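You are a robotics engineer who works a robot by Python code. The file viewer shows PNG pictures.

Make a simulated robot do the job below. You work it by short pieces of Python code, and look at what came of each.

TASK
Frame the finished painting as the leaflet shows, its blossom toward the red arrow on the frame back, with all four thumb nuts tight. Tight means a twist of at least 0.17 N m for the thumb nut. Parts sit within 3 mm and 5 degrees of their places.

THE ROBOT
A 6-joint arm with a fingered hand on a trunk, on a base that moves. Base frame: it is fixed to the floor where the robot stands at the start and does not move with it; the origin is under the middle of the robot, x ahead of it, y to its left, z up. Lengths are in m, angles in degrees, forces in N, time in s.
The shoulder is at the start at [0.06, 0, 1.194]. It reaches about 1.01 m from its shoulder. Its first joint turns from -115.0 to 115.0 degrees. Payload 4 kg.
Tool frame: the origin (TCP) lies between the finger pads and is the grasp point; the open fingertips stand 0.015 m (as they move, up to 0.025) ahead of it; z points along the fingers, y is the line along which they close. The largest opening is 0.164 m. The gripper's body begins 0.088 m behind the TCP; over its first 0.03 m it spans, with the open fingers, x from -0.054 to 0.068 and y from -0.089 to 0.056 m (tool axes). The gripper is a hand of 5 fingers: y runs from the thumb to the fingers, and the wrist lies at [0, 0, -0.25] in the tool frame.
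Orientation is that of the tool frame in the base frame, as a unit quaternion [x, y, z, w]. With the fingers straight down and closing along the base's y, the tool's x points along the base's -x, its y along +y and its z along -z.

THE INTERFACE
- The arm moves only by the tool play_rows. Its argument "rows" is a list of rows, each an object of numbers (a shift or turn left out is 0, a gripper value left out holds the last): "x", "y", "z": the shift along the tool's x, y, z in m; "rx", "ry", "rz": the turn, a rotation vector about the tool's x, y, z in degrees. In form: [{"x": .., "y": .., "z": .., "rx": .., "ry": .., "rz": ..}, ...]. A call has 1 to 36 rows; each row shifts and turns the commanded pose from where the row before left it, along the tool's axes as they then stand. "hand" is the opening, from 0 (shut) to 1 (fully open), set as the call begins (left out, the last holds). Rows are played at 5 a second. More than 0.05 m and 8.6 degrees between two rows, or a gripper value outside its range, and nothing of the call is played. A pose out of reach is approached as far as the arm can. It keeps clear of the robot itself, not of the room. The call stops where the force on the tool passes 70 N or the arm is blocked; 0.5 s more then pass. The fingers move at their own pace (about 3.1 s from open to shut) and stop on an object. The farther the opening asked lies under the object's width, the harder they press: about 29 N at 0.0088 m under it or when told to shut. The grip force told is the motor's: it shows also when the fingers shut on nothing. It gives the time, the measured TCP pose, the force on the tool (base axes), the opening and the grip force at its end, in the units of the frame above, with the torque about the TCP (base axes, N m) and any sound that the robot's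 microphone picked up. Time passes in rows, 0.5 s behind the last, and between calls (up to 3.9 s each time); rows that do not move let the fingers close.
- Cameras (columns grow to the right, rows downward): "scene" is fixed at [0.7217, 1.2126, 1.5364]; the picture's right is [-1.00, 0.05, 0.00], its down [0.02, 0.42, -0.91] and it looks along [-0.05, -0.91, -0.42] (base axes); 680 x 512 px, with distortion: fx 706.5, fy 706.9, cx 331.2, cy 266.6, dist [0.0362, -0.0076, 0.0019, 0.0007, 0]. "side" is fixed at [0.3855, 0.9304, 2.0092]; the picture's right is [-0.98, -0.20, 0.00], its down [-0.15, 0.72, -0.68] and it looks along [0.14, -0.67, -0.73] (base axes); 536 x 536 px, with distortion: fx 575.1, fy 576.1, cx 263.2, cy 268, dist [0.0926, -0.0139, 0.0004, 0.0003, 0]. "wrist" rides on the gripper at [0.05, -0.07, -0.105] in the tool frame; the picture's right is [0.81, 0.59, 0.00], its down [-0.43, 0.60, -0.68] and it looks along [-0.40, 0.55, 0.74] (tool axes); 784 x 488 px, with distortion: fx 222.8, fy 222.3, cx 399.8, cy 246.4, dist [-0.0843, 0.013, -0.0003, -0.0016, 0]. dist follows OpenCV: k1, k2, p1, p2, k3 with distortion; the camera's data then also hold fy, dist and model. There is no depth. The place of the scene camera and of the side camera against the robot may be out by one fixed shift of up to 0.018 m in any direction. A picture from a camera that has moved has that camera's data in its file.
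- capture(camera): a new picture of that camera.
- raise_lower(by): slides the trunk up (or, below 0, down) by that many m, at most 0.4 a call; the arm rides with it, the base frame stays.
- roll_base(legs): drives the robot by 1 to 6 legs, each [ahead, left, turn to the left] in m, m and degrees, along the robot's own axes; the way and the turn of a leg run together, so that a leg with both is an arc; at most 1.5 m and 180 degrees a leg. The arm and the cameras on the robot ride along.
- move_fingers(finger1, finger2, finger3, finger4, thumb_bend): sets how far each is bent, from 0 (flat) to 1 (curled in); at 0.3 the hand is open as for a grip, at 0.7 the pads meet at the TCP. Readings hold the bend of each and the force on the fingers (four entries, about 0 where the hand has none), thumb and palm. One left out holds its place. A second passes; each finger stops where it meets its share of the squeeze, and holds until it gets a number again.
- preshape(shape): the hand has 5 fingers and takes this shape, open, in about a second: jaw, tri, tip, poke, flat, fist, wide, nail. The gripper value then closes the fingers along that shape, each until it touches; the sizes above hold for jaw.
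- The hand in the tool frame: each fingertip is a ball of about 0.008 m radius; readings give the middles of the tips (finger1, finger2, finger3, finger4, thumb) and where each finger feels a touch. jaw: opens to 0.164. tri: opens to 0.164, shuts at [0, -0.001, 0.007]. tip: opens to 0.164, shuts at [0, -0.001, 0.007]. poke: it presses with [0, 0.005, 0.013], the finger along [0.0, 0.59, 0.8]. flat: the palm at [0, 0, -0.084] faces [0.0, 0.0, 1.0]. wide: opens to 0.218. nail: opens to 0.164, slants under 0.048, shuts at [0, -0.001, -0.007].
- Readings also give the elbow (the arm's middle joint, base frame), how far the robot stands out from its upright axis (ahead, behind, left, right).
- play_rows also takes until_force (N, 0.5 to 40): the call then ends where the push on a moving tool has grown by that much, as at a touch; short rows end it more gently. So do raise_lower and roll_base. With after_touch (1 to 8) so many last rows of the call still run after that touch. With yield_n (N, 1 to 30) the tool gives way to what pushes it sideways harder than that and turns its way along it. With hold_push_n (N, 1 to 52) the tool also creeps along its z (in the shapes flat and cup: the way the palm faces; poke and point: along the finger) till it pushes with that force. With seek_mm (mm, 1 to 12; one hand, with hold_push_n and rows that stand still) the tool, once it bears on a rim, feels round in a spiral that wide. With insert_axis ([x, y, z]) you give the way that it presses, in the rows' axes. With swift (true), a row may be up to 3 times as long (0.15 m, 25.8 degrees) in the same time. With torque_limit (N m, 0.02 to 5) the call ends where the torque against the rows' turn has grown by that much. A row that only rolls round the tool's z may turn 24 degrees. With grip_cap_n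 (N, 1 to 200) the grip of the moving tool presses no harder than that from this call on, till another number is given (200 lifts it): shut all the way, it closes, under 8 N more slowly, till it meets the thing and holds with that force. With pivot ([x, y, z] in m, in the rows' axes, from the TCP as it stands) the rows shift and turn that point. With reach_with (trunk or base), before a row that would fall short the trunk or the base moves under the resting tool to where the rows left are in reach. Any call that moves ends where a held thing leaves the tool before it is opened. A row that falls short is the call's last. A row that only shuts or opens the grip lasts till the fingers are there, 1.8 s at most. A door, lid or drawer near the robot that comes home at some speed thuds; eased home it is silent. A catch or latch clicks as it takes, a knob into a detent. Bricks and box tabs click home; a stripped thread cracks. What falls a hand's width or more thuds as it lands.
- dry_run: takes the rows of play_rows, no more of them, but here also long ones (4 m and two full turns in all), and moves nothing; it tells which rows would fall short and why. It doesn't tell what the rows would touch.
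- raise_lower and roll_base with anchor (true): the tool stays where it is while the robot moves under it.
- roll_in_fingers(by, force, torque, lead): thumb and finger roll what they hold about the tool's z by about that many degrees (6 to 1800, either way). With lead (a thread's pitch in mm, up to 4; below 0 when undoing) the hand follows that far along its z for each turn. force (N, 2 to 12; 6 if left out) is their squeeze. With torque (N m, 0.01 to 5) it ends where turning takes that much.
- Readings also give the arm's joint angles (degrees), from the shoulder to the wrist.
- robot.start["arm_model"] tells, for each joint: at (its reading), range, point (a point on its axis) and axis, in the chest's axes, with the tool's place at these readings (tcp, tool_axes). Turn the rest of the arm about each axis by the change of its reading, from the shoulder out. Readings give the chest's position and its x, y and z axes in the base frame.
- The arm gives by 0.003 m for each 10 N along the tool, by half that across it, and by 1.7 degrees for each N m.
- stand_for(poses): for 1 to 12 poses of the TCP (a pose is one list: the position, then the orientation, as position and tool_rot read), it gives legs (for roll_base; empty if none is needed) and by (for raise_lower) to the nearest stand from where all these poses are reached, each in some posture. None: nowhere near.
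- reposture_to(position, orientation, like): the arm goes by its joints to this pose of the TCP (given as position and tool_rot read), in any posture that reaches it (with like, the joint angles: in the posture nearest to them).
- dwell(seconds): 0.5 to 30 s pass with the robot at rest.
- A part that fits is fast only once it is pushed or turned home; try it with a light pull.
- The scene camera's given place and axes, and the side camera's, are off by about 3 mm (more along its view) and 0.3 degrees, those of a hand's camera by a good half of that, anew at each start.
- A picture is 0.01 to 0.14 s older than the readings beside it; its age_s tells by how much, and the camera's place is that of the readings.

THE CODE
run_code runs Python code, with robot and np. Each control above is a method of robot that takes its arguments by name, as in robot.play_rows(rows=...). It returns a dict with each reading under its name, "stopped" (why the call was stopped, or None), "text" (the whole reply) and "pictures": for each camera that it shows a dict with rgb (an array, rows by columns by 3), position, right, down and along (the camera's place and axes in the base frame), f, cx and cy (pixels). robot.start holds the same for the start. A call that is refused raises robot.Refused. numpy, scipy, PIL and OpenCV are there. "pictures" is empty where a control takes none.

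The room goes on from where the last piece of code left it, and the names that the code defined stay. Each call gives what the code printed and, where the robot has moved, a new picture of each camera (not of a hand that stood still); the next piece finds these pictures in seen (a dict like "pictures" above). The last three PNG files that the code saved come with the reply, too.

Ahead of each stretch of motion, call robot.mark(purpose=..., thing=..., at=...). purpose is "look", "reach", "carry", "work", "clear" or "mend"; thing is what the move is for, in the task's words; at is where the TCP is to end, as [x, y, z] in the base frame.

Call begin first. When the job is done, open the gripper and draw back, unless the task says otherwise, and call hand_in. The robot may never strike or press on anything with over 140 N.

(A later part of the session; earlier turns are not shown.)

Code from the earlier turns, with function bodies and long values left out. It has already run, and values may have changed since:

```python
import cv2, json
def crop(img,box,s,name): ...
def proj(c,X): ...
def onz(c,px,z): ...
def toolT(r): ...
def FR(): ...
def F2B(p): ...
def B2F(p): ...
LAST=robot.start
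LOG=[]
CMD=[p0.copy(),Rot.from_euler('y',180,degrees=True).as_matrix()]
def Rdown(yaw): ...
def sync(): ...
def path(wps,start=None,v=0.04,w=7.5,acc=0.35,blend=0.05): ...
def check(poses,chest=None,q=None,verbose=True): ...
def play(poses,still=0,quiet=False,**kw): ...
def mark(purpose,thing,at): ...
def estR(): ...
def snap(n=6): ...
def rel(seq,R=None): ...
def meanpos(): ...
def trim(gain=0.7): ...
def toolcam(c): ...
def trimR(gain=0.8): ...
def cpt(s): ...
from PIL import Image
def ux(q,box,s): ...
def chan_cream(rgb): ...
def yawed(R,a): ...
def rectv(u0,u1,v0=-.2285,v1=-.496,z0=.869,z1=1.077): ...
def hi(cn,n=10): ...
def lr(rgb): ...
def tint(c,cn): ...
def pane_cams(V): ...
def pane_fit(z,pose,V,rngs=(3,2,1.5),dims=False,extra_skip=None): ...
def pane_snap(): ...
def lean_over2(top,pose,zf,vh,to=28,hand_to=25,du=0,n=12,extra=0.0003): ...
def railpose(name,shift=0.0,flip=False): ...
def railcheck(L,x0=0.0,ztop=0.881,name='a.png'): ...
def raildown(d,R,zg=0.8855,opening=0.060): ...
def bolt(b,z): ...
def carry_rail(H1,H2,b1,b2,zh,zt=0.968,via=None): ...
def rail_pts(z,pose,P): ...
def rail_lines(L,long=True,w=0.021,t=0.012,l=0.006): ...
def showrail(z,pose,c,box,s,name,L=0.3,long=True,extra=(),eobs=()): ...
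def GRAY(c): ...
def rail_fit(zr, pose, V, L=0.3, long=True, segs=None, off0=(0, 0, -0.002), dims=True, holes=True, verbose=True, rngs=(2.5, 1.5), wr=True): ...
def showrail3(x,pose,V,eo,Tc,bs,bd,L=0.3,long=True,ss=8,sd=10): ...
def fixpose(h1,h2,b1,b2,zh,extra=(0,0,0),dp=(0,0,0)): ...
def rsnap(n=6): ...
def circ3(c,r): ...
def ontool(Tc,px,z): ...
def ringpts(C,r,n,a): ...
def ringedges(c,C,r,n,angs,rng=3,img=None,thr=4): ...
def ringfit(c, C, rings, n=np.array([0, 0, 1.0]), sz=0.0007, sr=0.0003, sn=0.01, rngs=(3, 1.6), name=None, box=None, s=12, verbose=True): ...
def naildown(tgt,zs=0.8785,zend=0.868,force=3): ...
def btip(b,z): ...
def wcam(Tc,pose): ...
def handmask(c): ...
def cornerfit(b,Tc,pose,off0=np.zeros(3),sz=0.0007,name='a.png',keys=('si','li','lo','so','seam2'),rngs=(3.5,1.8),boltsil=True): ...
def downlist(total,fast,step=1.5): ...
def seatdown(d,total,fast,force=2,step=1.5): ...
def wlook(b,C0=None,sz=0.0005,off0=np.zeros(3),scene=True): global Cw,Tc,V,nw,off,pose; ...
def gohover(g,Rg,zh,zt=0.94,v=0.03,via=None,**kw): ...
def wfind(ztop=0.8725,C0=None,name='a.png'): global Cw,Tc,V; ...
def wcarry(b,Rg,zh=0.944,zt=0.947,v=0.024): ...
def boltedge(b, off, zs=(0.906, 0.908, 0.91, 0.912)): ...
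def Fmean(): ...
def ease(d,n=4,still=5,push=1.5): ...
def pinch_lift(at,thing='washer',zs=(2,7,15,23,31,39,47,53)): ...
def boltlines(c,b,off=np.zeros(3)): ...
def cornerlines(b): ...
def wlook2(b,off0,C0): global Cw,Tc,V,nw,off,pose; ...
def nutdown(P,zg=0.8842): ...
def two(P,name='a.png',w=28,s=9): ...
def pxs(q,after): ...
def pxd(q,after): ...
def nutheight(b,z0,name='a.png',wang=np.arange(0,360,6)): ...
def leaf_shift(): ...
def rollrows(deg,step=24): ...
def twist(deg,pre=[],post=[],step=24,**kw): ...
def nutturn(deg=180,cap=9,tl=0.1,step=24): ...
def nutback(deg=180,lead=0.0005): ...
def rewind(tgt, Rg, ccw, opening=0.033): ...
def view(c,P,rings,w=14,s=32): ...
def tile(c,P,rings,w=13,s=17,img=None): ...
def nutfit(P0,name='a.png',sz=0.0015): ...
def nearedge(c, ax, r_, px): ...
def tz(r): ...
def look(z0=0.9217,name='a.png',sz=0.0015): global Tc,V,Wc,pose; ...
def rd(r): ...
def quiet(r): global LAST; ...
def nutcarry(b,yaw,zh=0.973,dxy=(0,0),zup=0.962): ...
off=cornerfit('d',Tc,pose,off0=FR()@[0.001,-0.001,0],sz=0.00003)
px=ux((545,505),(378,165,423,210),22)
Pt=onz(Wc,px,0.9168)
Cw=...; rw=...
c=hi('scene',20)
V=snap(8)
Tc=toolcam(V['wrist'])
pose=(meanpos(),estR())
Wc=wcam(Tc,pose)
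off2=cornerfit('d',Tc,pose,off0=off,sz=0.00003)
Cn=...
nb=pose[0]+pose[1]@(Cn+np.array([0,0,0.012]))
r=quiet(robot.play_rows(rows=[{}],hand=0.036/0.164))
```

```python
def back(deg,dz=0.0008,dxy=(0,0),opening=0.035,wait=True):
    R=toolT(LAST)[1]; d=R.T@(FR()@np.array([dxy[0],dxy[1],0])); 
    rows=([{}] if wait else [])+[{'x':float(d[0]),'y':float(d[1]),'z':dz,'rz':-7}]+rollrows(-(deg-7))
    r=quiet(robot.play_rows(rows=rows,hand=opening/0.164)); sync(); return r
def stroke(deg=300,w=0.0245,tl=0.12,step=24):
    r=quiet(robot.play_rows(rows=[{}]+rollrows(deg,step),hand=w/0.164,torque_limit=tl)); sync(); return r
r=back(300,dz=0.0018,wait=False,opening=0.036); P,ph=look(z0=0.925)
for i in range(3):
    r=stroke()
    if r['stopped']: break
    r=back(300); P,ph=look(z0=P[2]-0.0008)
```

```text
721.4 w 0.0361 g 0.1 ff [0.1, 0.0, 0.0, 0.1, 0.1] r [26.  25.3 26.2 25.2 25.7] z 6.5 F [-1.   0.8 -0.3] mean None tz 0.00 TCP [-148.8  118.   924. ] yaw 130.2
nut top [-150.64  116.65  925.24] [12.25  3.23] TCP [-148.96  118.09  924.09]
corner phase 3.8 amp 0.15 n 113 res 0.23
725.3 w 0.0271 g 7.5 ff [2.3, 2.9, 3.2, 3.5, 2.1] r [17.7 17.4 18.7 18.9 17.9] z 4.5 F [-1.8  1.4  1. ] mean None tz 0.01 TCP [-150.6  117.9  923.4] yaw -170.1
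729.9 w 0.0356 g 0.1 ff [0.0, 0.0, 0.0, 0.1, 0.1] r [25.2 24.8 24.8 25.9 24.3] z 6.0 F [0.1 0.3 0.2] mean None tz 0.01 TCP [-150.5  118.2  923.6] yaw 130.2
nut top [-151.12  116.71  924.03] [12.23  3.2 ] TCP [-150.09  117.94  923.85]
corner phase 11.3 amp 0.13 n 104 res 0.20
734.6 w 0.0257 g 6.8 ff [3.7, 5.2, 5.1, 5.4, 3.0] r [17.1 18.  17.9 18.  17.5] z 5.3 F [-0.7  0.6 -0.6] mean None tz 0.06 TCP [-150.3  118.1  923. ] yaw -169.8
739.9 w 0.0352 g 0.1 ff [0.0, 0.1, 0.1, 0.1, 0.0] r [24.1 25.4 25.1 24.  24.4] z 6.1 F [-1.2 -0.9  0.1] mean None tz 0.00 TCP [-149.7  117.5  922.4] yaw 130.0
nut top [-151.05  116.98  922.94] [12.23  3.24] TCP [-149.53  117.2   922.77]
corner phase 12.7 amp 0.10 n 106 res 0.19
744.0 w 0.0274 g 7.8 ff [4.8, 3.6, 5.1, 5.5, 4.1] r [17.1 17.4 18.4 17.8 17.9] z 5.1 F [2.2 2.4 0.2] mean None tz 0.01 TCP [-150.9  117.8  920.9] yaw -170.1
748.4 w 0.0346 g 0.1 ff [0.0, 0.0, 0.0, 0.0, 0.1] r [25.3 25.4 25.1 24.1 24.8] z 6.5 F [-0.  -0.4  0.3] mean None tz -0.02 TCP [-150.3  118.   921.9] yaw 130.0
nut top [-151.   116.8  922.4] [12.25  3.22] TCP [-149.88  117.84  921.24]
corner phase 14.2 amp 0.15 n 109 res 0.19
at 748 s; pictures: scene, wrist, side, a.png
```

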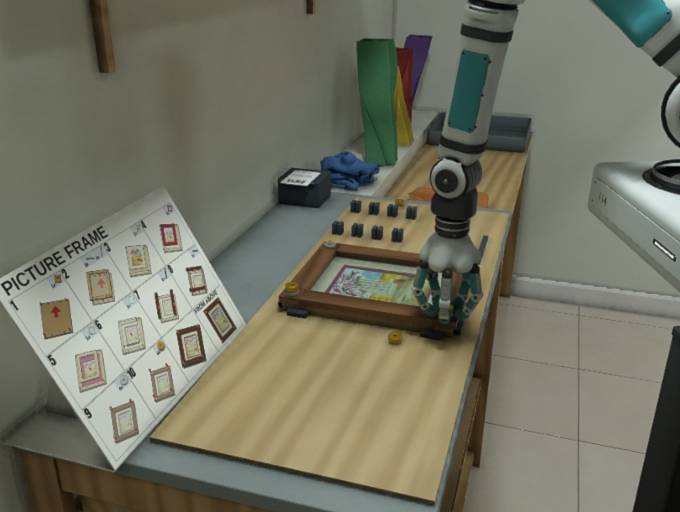

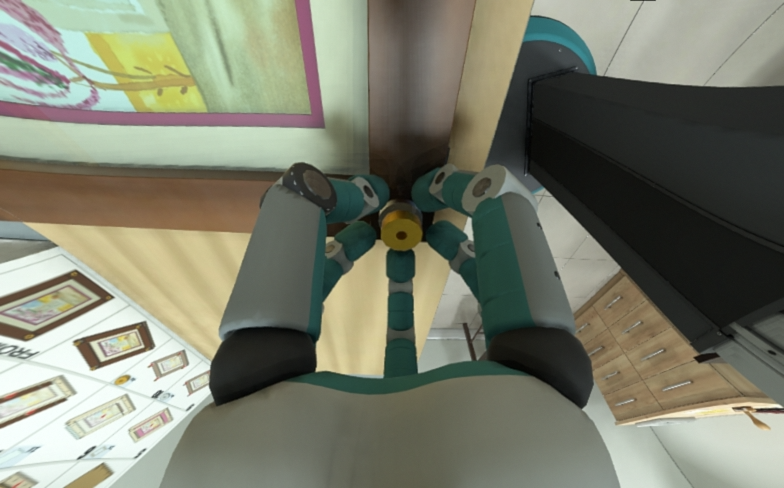

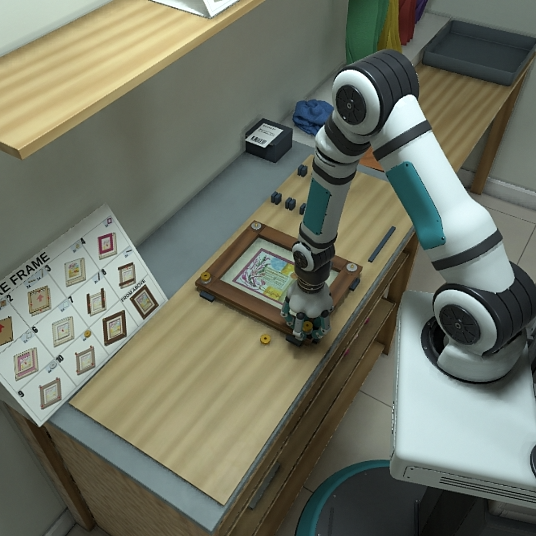

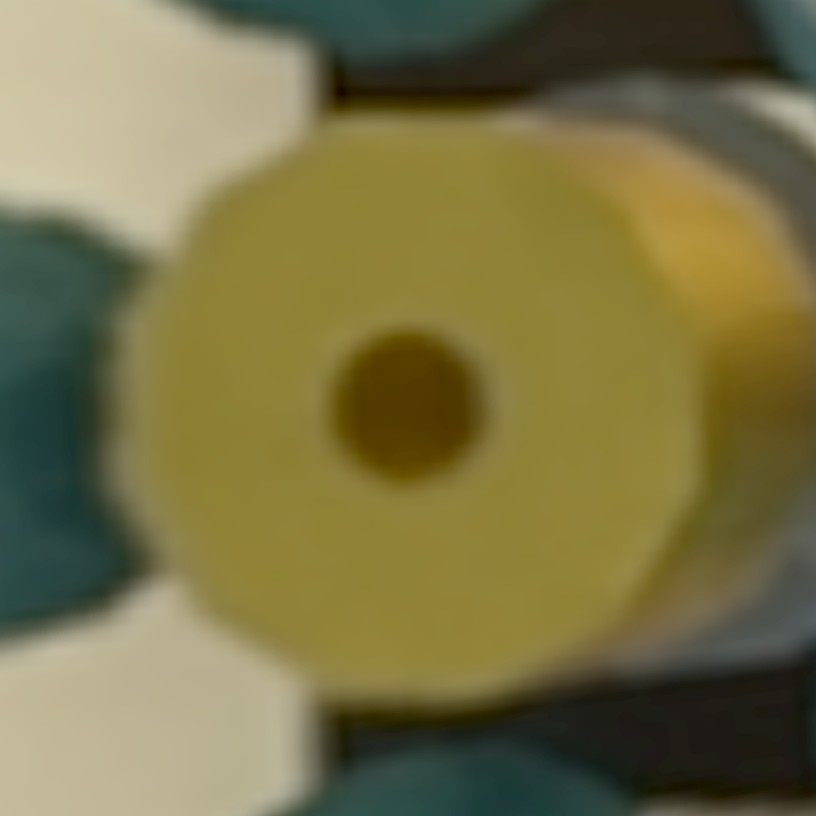

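```python
r=quiet(robot.play_rows(rows=[{'z':-0.0008},{}]+rollrows(300,14),hand=0.0240/0.164,torque_limit=0.12)); sync(); print(r.get('touch'))
r=quiet(robot.dwell(seconds=0.5))
```

```text
754.3 w 0.0258 g 6.6 ff [0.7, 2.6, 1.5, 2.0, 2.0] r [17.4 18.  19.  18.7 18.1] z 5.0 F [ 0.6 -0.4  0.1] mean None tz 0.10 TCP [-150.1  116.7  922. ] yaw -170.0
[[0.0101, -0.0043, 0.0047], [0.0079, 0.0113, 0.0063], [-0.0077, 0.0096, 0.0049], [-0.0118, -0.003, 0.0052], [0.0011, -0.0124, 0.0057]]
754.8 w 0.0256 g 5.2 ff [1.7, 4.4, 3.4, 3.3, 3.6] r [17.4 18.  18.8 17.9 18.1] z 5.0 F [-0.1  0.5 -1. ] mean [0.2 0.2 0. ] tz 0.10 TCP [-150.1  116.7  921.9] yaw -169.9
at 755 s; pictures: scene, wrist, side
```

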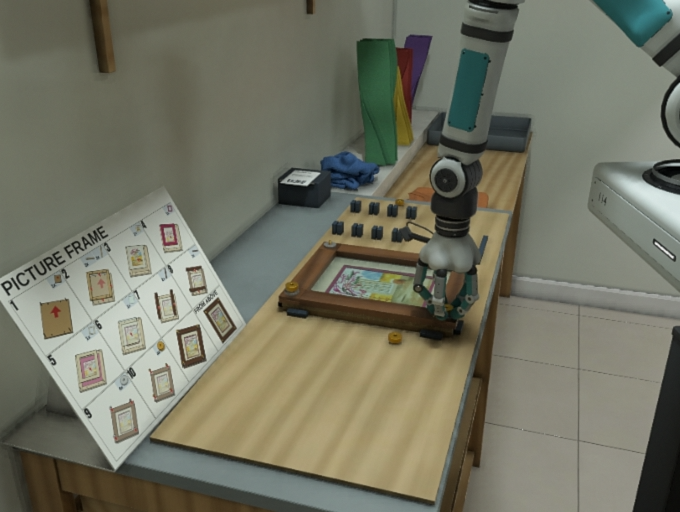

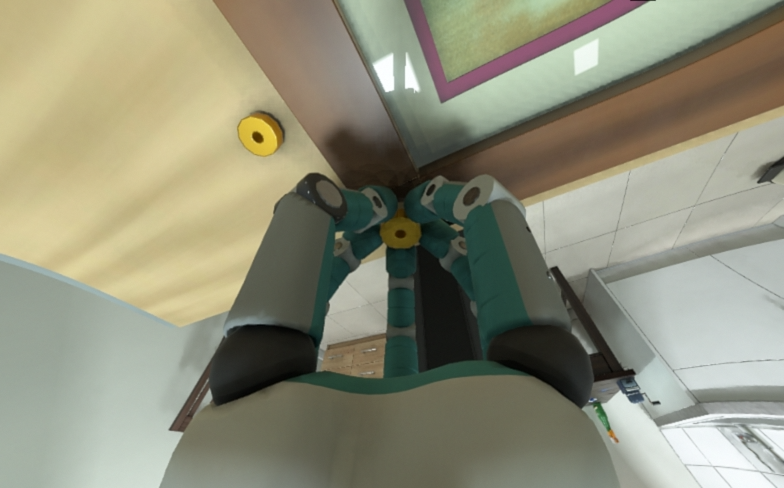

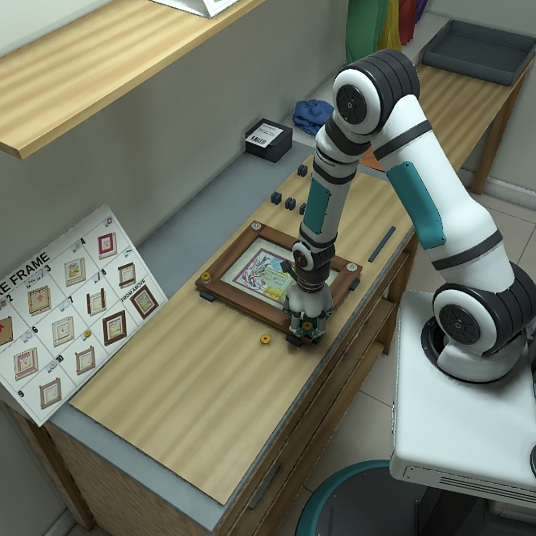

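```python
r=back(110,dz=-0.0004); P,ph=look(z0=0.9217)
r=quiet(robot.play_rows(rows=[{},{}],hand=0.0222/0.164)); t0=tz(r)
r=quiet(robot.play_rows(rows=rollrows(75,3.5),torque_limit=0.22)); sync(); print(r.get('touch'))
r=quiet(robot.dwell(seconds=0.5))
```

```text
757.7 w 0.0358 g 0.0 ff [0.1, 0.0, 0.1, 0.0, 0.1] r [24.1 24.6 25.9 25.  24.9] z 6.1 F [-0.7  0.8  1.1] mean None tz 0.00 TCP [-149.9  116.7  922.5] yaw -60.1
nut top [-148.97  119.65  921.64] [12.24  3.22] TCP [-149.55  117.27  922.41]
corner phase 29.8 amp 0.10 n 139 res 0.16
759.0 w 0.0247 g 9.9 ff [8.6, 7.3, 8.2, 8.2, 8.8] r [17.5 17.6 17.5 16.4 16.6] z 5.3 F [-0.1  0.1 -0.3] mean [-0.   0.2  0.2] tz 0.01 TCP [-150.2  116.8  922. ] yaw -60.3
766.1 w 0.0245 g 7.6 ff [1.9, 6.1, 7.6, 7.7, 5.3] r [15.8 16.9 18.5 18.5 16.6] z 5.1 F [ 1.4  0.5 -0.1] mean None tz 0.11 TCP [-147.6  117.4  923. ] yaw -134.7
[[0.0092, -0.003, 0.0038], [0.0061, 0.0099, 0.0048], [-0.0083, 0.0106, 0.0069], [-0.0116, -0.0049, 0.0046], [-0.0017, -0.0127, 0.0063]]
766.6 w 0.0245 g 8.4 ff [1.5, 5.9, 7.5, 7.3, 5.4] r [15.8 16.9 19.6 18.9 16.6] z 5.4 F [2.7 1.9 0. ] mean [1.9 1.2 0.4] tz 0.15 TCP [-147.5  117.3  923. ] yaw -134.7
at 767 s; pictures: scene, wrist, side, a.png
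```

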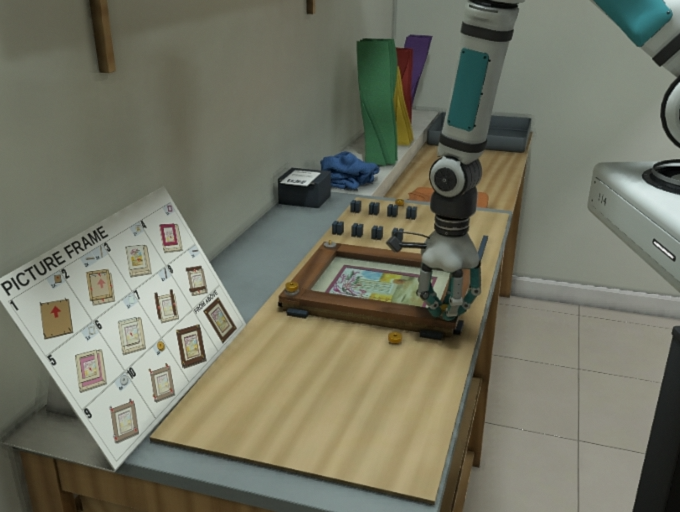

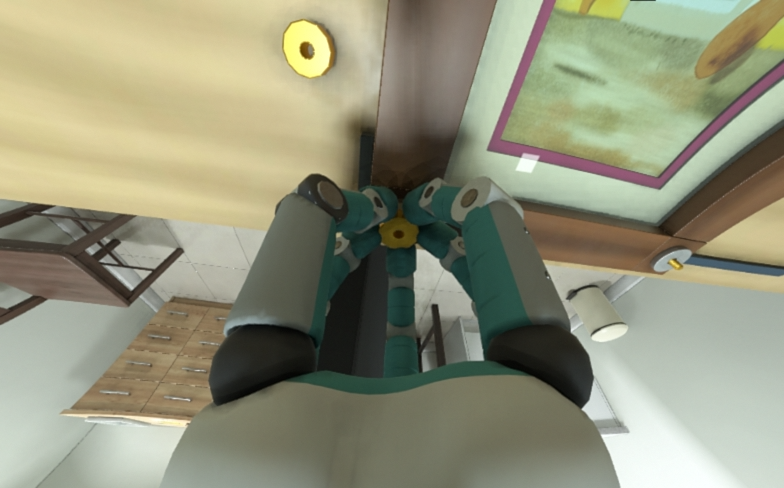

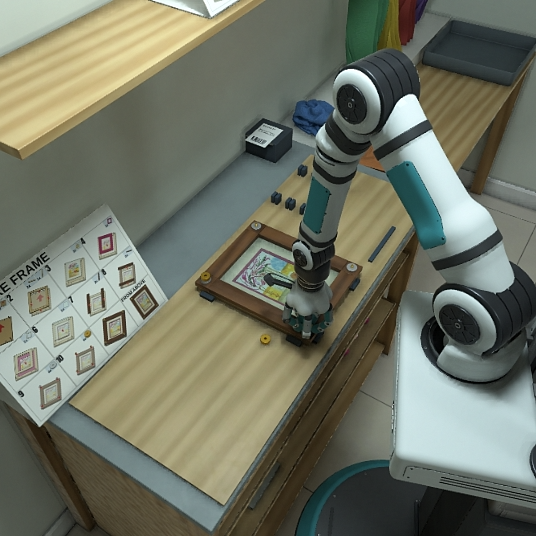

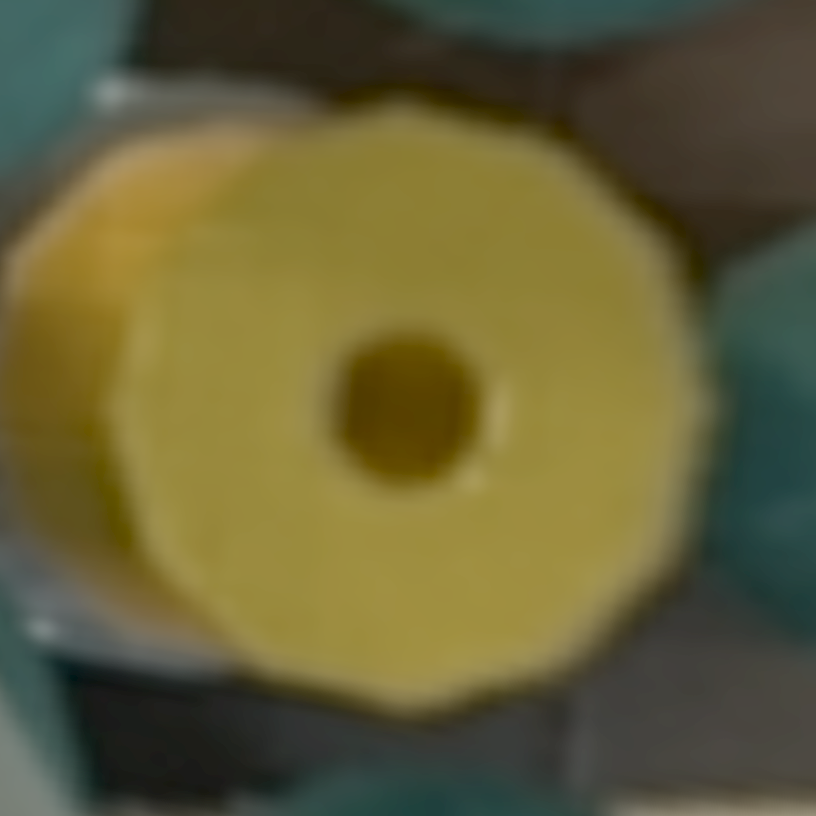

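```python
r=quiet(robot.play_rows(rows=[{},{}],hand=0.0190/0.164)); t0=tz(r)
r=quiet(robot.play_rows(rows=rollrows(36,3),torque_limit=round(max(0.04,0.235-t0),3))); sync(); print(r.get('touch'))
r=quiet(robot.dwell(seconds=0.5))
```

```text
767.5 w 0.0256 g 21.7 ff [12.1, 17.2, 21.6, 22.2, 15.3] r [14.1 16.1 17.6 18.9 16. ] z 4.3 F [ 3.8  0.3 -0.8] mean [3.2 1.3 0.1] tz 0.13 TCP [-147.4  116.8  921.5] yaw -134.7
770.7 w 0.0238 g 14.2 ff [14.2, 9.7, 10.9, 11.6, 11.7] r [15.3 15.  14.8 15.9 14.9] z 4.1 F [-0.8  0.6  0.2] mean None tz 0.20 TCP [-150.8  117.4  923.5] yaw -164.0
   STOP stopped in row 12: the torque grew by the amount asked; the commanded pose is now the measured one
[[0.0097, -0.0065, 0.0031], [0.0079, 0.0073, 0.0041], [-0.0051, 0.0112, 0.0044], [-0.012, -0.0035, 0.0038], [0.0, -0.0131, 0.0038]]
771.2 w 0.0237 g 15.7 ff [15.5, 11.0, 12.5, 13.4, 12.8] r [15.3 15.1 14.8 15.8 14.9] z 3.5 F [-1.7  0.5 -0.3] mean [ 0.   0.4 -0.1] tz 0.22 TCP [-150.8  117.2  923.5] yaw -164.0
at 771 s; pictures: scene, wrist, side
```

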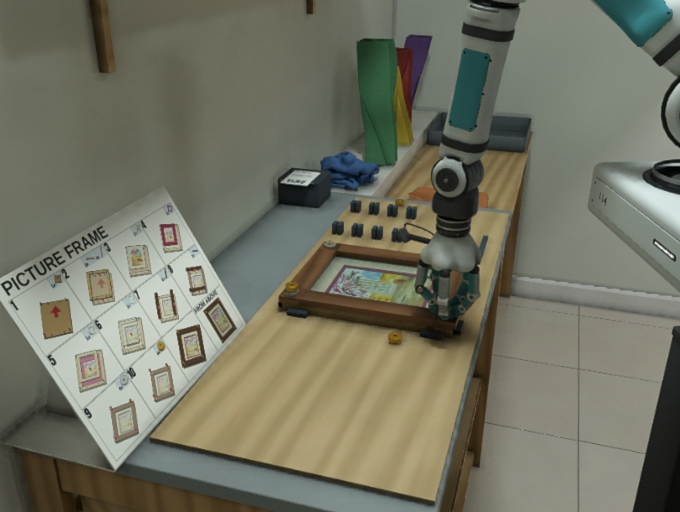

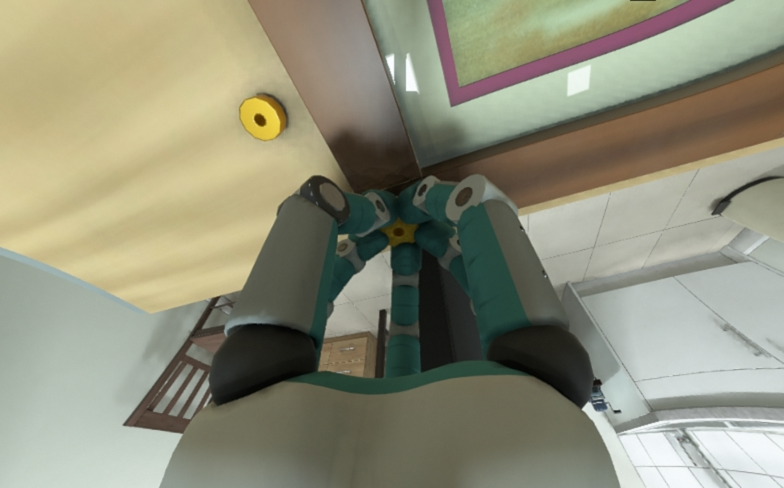

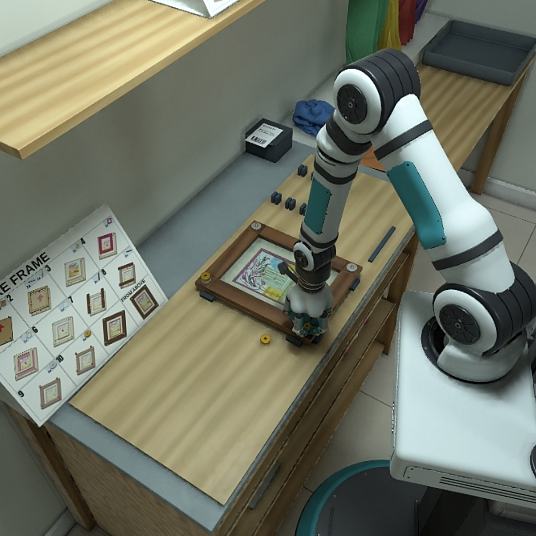

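```python
r=quiet(robot.play_rows(rows=rollrows(8,2),torque_limit=0.05)); sync()
r=quiet(robot.dwell(seconds=0.5))
mark('clear','thumb nut',btip('d',0.955))
r=quiet(robot.play_rows(rows=[{}],hand=0.036/0.164)); sync()
P,ph=look(z0=0.9217)
crop((255*(Wc['rgb']/255.)**0.6).astype(np.uint8),(350,175,460,285),9,'b.png')
```

```text
773.2 w 0.0244 g 17.0 ff [15.9, 11.8, 14.6, 13.8, 14.7] r [14.5 13.9 16.  15.8 14.9] z 3.5 F [-0.6  0.3  0.4] mean None tz 0.28 TCP [-149.8  117.2  923.7] yaw -171.1
   STOP stopped in row 5: the torque grew by the amount asked; the commanded pose is now the measured one
773.7 w 0.0244 g 16.7 ff [16.8, 12.0, 14.7, 14.4, 14.7] r [14.5 13.9 16.  15.  14.9] z 3.8 F [-0.8 -0.1  0.3] mean [-0.5 -0.2  0.3] tz 0.28 TCP [-149.8  117.2  923.6] yaw -171.1
775.2 w 0.0357 g 0.2 ff [0.1, 0.0, 0.0, 0.0, 0.0] r [24.8 24.5 24.2 24.8 24.6] z 5.9 F [-0.  -0.4 -0.2] mean [-0.3  0.   0.1] tz -0.01 TCP [-149.7  117.1  923.9] yaw -171.6
nut top [-148.73  117.88  922.25] [12.26  3.23] TCP [-150.14  117.66  923.49]
corner phase 25.0 amp 0.08 n 122 res 0.17
at 775 s; pictures: scene, wrist, side, a.png, b.png
```

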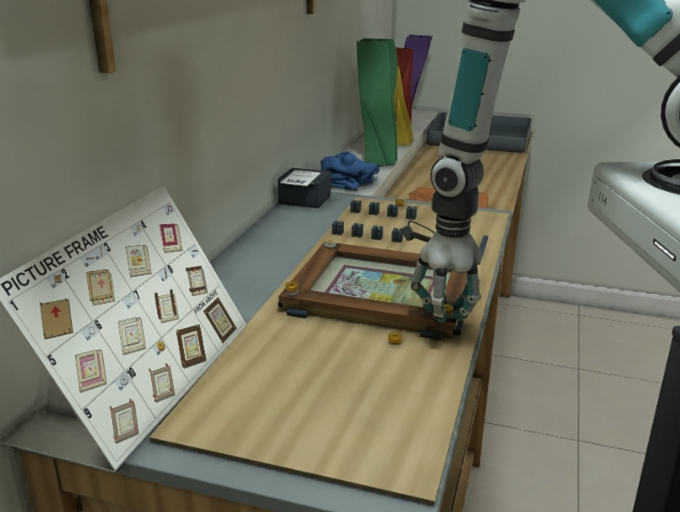

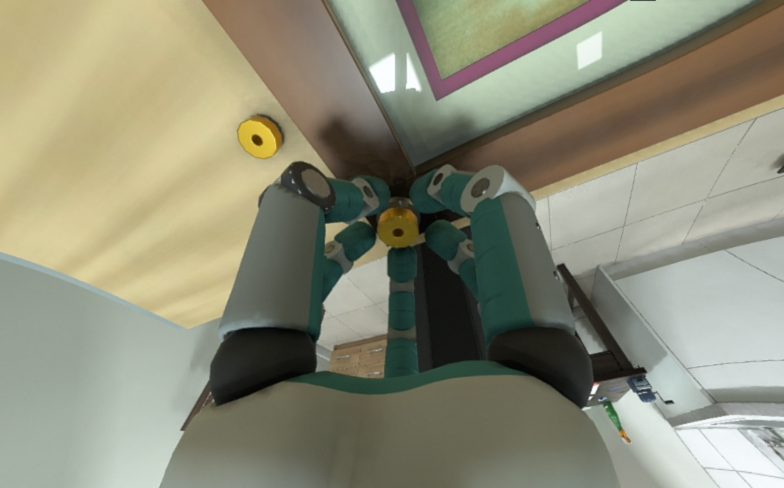

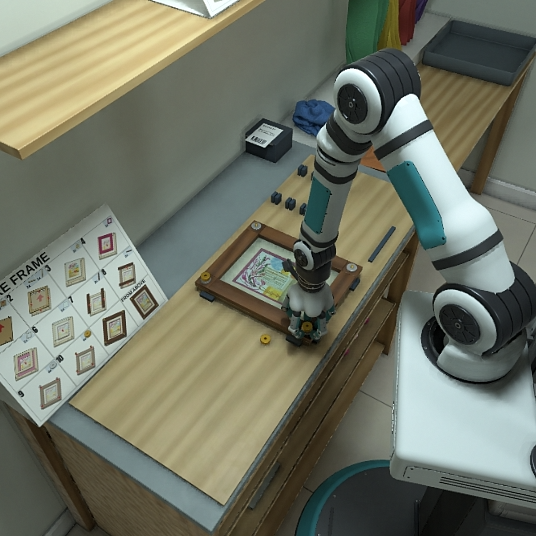

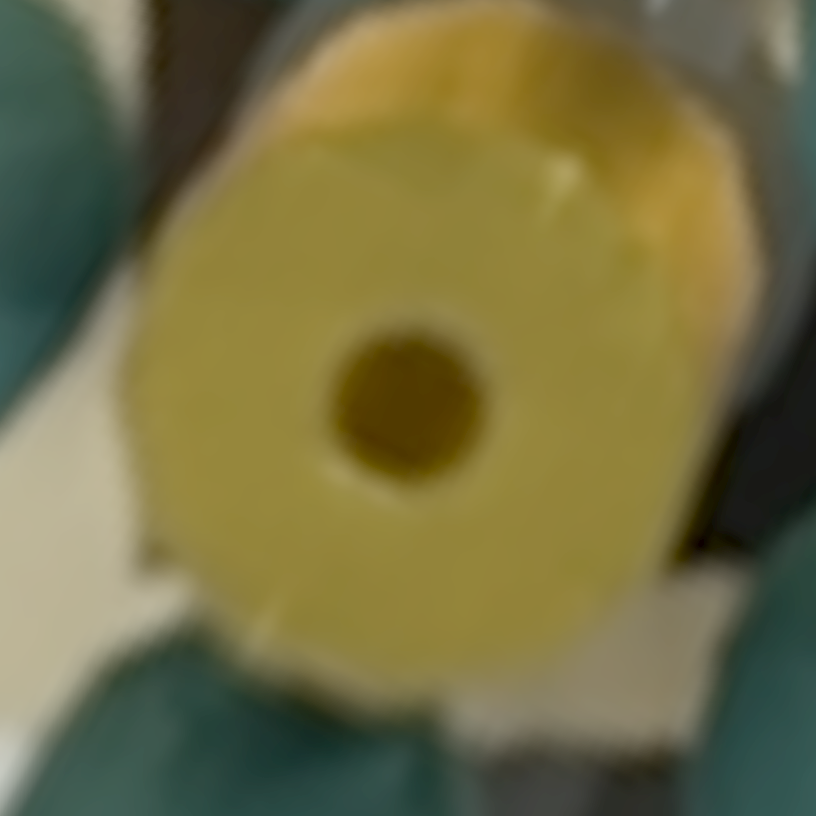

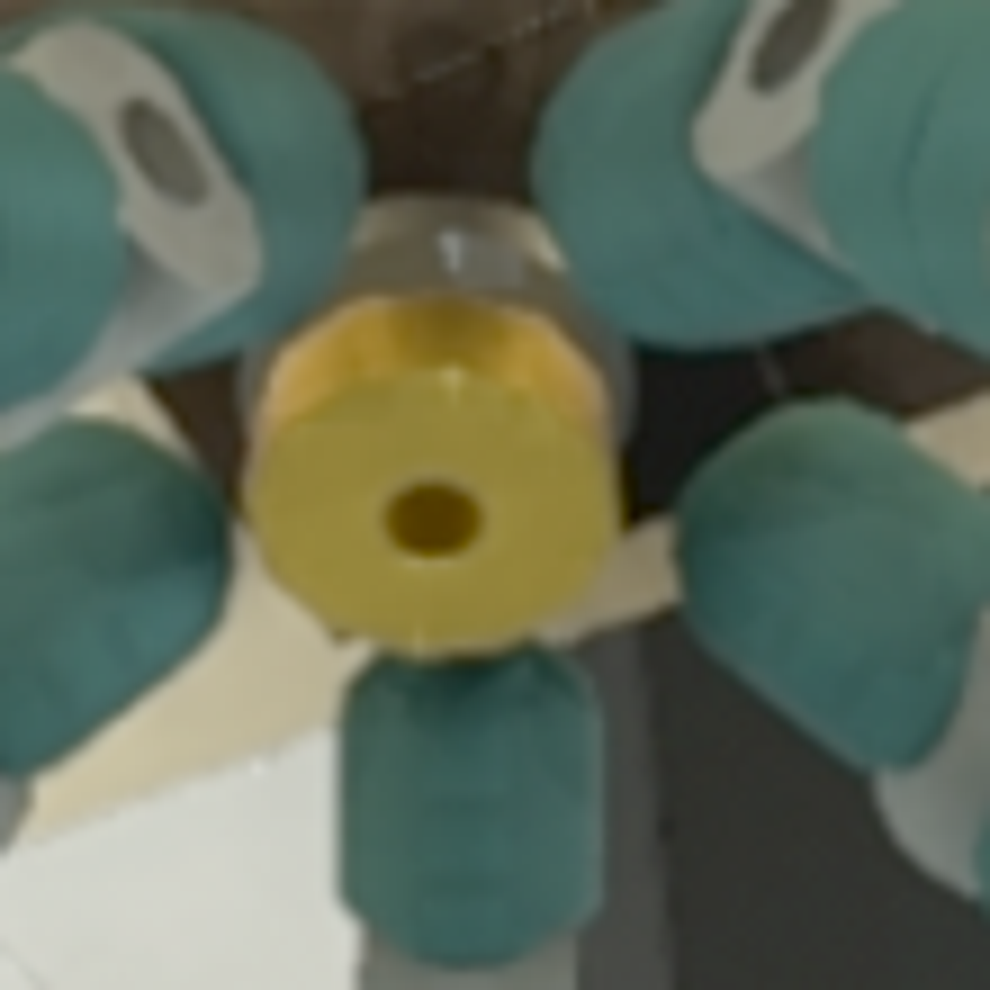

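```python
std={'clock','position','tool_rot','ft_force','ft_torque','width','gripper_force','shape','bend','finger forces','fingertips','joint angles','elbow','trunk travel left (down, up)','robot x, y, heading','stands out','chest position','chest axes','touch','mean force',"joints allow a turn about the tool's z of"}
for l in LOG:
    if l['clock']>513:
        for x in l['text'].split('\n'):
            if x.split(':')[0] not in std and not x.startswith('stopped in row'): print(l['clock'],x)
c=hi('scene',20); p,R=pose
s=9; rr=np.arange(-90*s,90*s)/s/1000; zz=np.arange(-110*s,25*s)/s/1000; RR,ZZ=np.meshgrid(rr,zz)
pts=p+(np.stack([0*RR,-RR,ZZ],-1).reshape(-1,3))@R.T
q=proj(c,pts).astype(np.float32).reshape(len(zz),len(rr),2)
im=cv2.remap((255*(c['rgb']/255.)**0.6).astype(np.uint8),q[...,0],q[...,1],cv2.INTER_CUBIC)
for a in range(-90,91,10): cv2.line(im,((a+90)*s,0),((a+90)*s,im.shape[0]),(255,255,0) if a%50==0 else (120,120,120),1)
for a in range(-110,26,10): cv2.line(im,(0,(a+110)*s),(im.shape[1],(a+110)*s),(255,255,0) if a%50==0 else (120,120,120),1)
Image.fromarray(im).save('a.png')
P3=onz(Wc,(257.5,139.5),0.8815); Pn3=nutfit(P3,name='b.png',sz=0.0004)
off=cornerfit('d',Tc,pose,off0=FR()@[0.001,-0.002,0],sz=0.00003,name='c.png')
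```

```text
554.4 fingers rolled: 360.0
554.4 strokes: 4
596.8 fingers rolled: 720.0
596.8 strokes: 5
660.9 fingers rolled: 198.0
660.9 strokes: 4
660.9 stopped: the grip shut on nothing
nut top [-69.49 177.61 881.56] [12.29  3.41] TCP [-150.14  117.66  923.49]
frame offset F [-0.97 -3.04 -0.  ] {'si': (18, np.float64(-0.01)), 'li': (6, np.float64(0.02)), 'lo': (5, np.float64(0.06)), 'so': (2, np.float64(1.13))}
at 775 s; pictures: a.png, b.png, c.png
```

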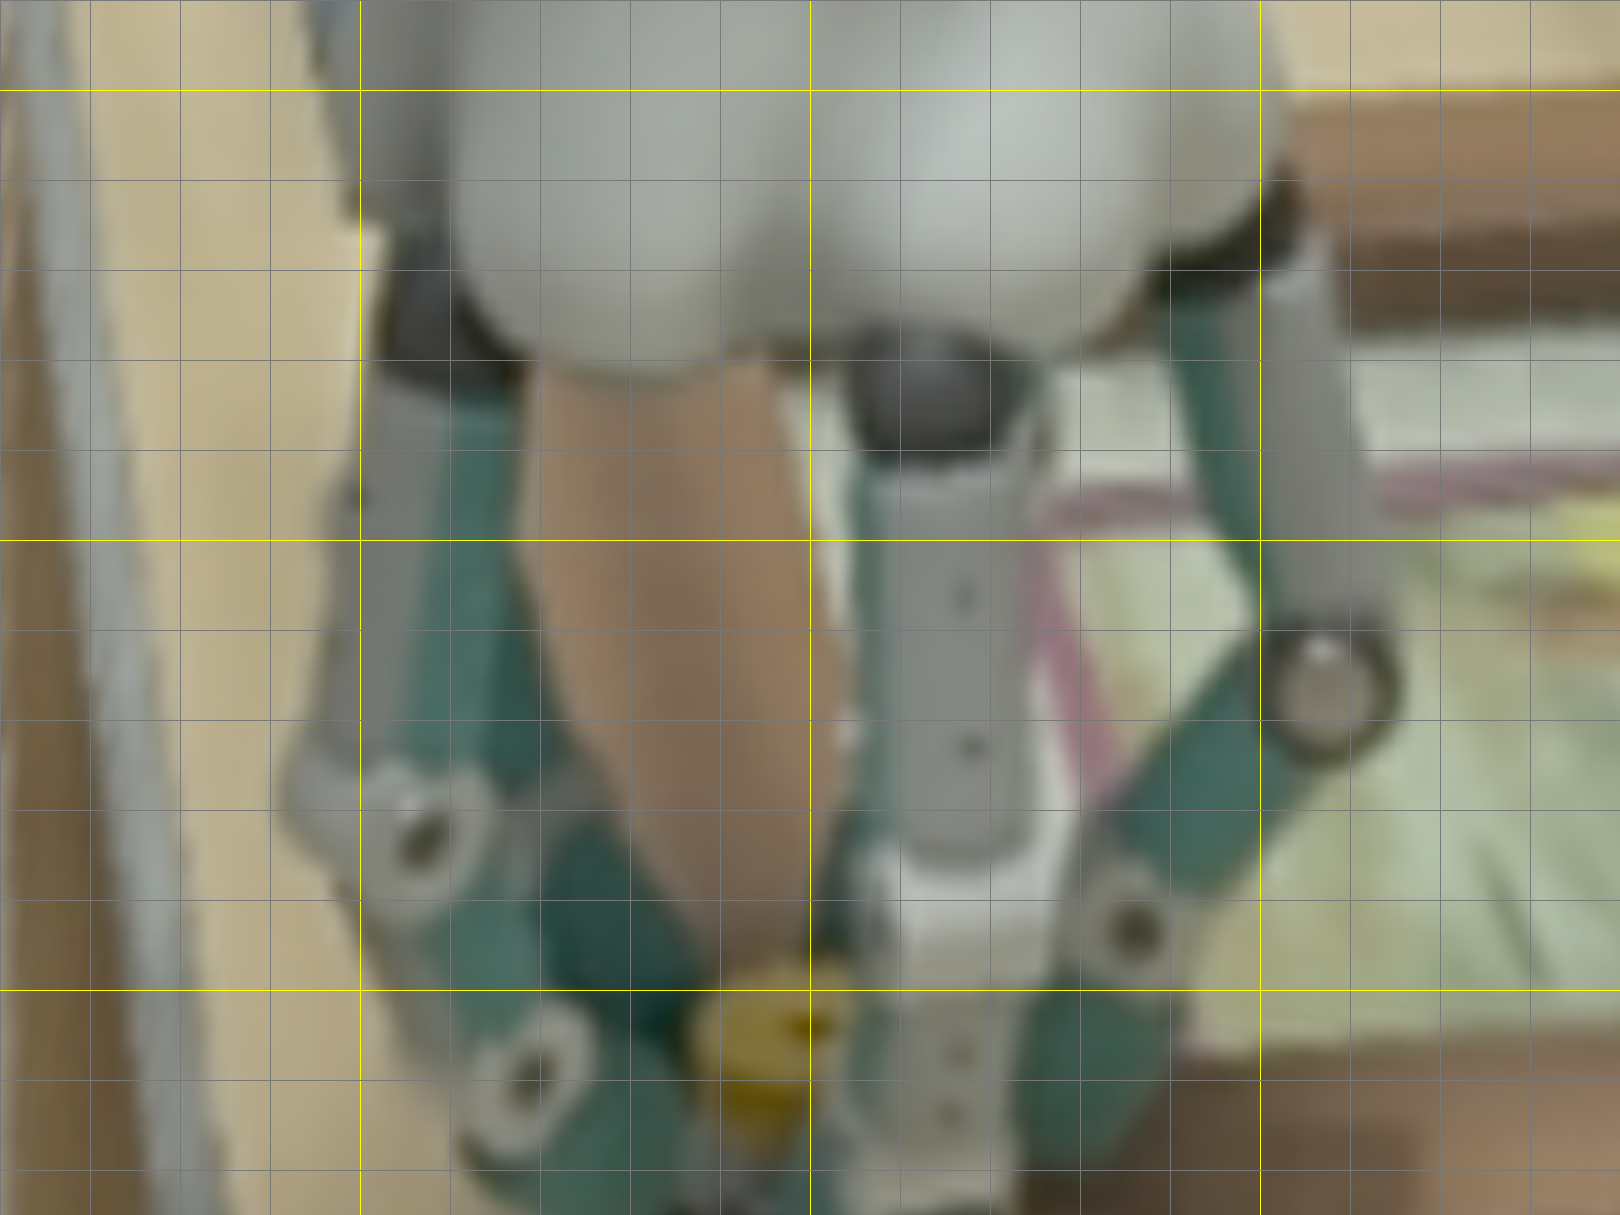

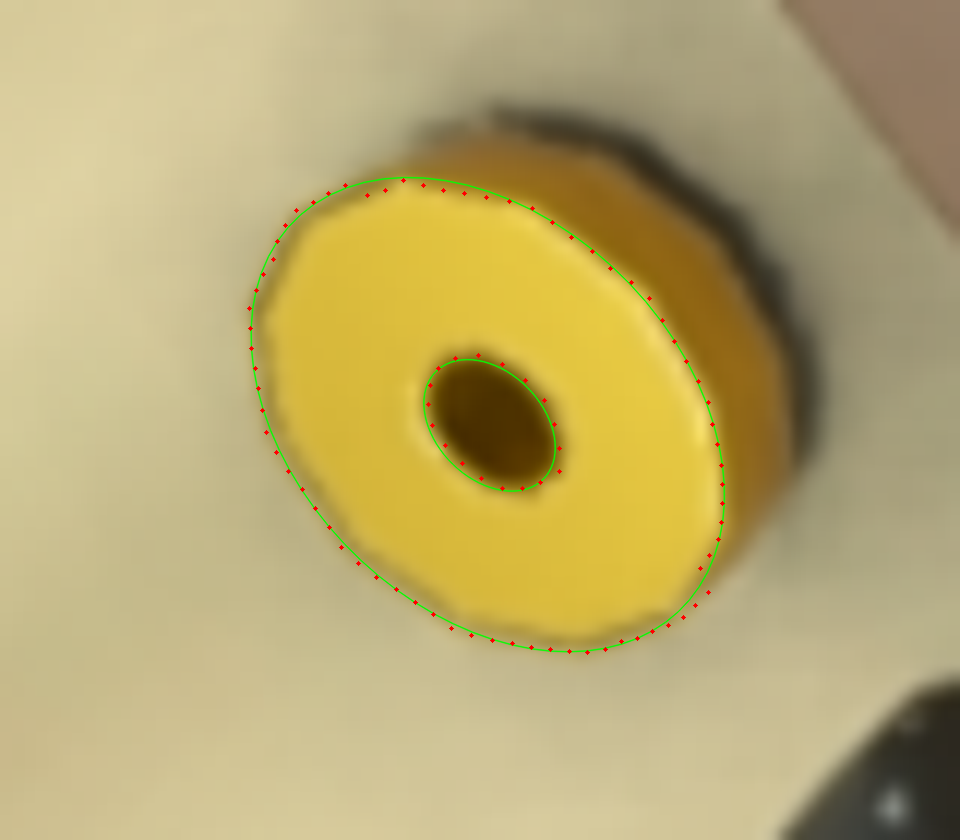

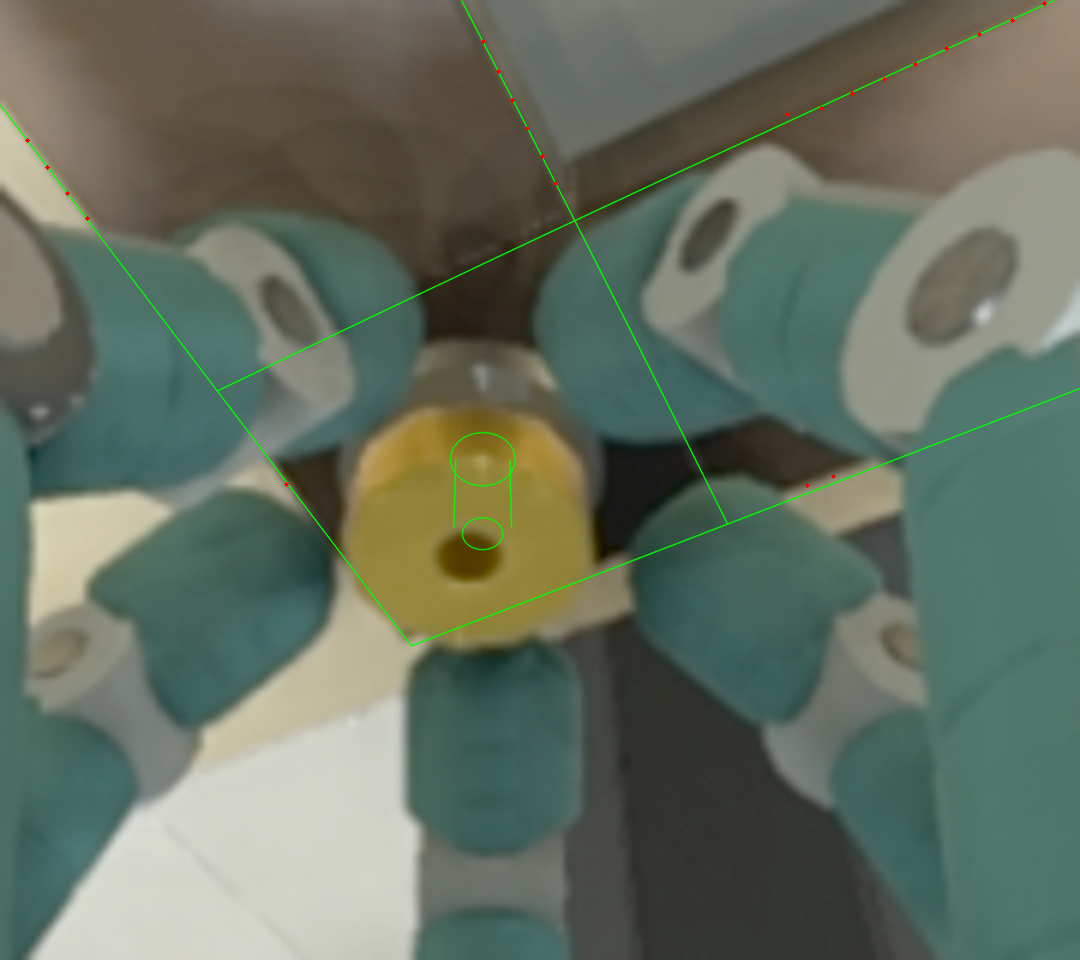

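```python
CMD[0]=meanpos(); CMD[1]=estR()
r=play(rel([(0,0,3),(0,0,10),(0.5,0.5,18),(3,2,24)]))
g=F2B([-0.0702,0.1775,0.896]); mark('reach','thumb nut',g)
top=g.copy(); top[2]=0.946; hov=g.copy(); hov[2]=0.908
ps=path([(top,Rdown(-90)),(hov,Rdown(-90))],v=0.016,w=8,acc=0.35,blend=0.014); Q,E=check(ps); assert E.max()<0.05
r=play(ps,still=1,hand=0.013/0.164); trim(); trimR(); rd(r)
V=rsnap(6); Tc=toolcam(V['wrist']); pose=(meanpos(),estR()); Wc=wcam(Tc,pose)
crop((255*(Wc['rgb']/255.)**0.6).astype(np.uint8),(350,165,460,275),9,'b.png'); two(F2B([-0.070,0.179,0.895]),w=36,s=8)
print(proj(Wc,np.r_[pose[0][:2],0.8815]))
```

```text
t 776.4 stop None | F-frame [-147.1  117.3  946. ] yaw -171.57 z [-0.0024  0.0037 -1.    ] | err [ 0.  -2.3 -1.5] [ 0.01  0.02 -0.06] 
   f [-0.1 -0.6  0.8] tq [-0.008 -0.035  0.   ] w 0.0364 g 0.0 ff [0.0, 0.0, 0.0, 0.1, 0.1, 0.0] q [38.7, 38.0, 0.0, 131.3, 0.8, 10.8, 152.7]
   > joints allow a turn about the tool's z of: [20.0, -320.0]
ik: maxerr 0.000 min [ 28.  38.   0. 118.  -0.  11.  83.] max [ 38.  48.   0. 131.   1.  17. 151.] step [1. 2. 0. 1. 0. 1. 7.] n 15
t 779.7 stop None | F-frame [-71.1 176.2 907.1] yaw -89.85 z [ 0.  0. -1.] | err [-0.9 -1.3 -0.9] [0.   0.   0.15] 
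   f [0.4 0.7 0. ] tq [0.002 0.022 0.04 ] w 0.0135 g 0.0 ff [0.0, 0.1, 0.1, 0.0, 0.0, 0.0] q [27.8, 47.9, 0.0, 118.1, 0.1, 14.0, 82.7]
   > joints allow a turn about the tool's z of: [90.0, -250.0]
779.7 w 0.0135 g 0.0 ff [0.0, 0.1, 0.1, 0.0, 0.0] r [15.  14.9 15.  13.9 15.1] z 6.1 F [0.4 0.7 0. ] mean None tz 0.04 TCP [-71.1 176.2 907.1] yaw -89.9
[399.1777 211.1693]
at 780 s; pictures: scene, wrist, side, b.png, a.png
```

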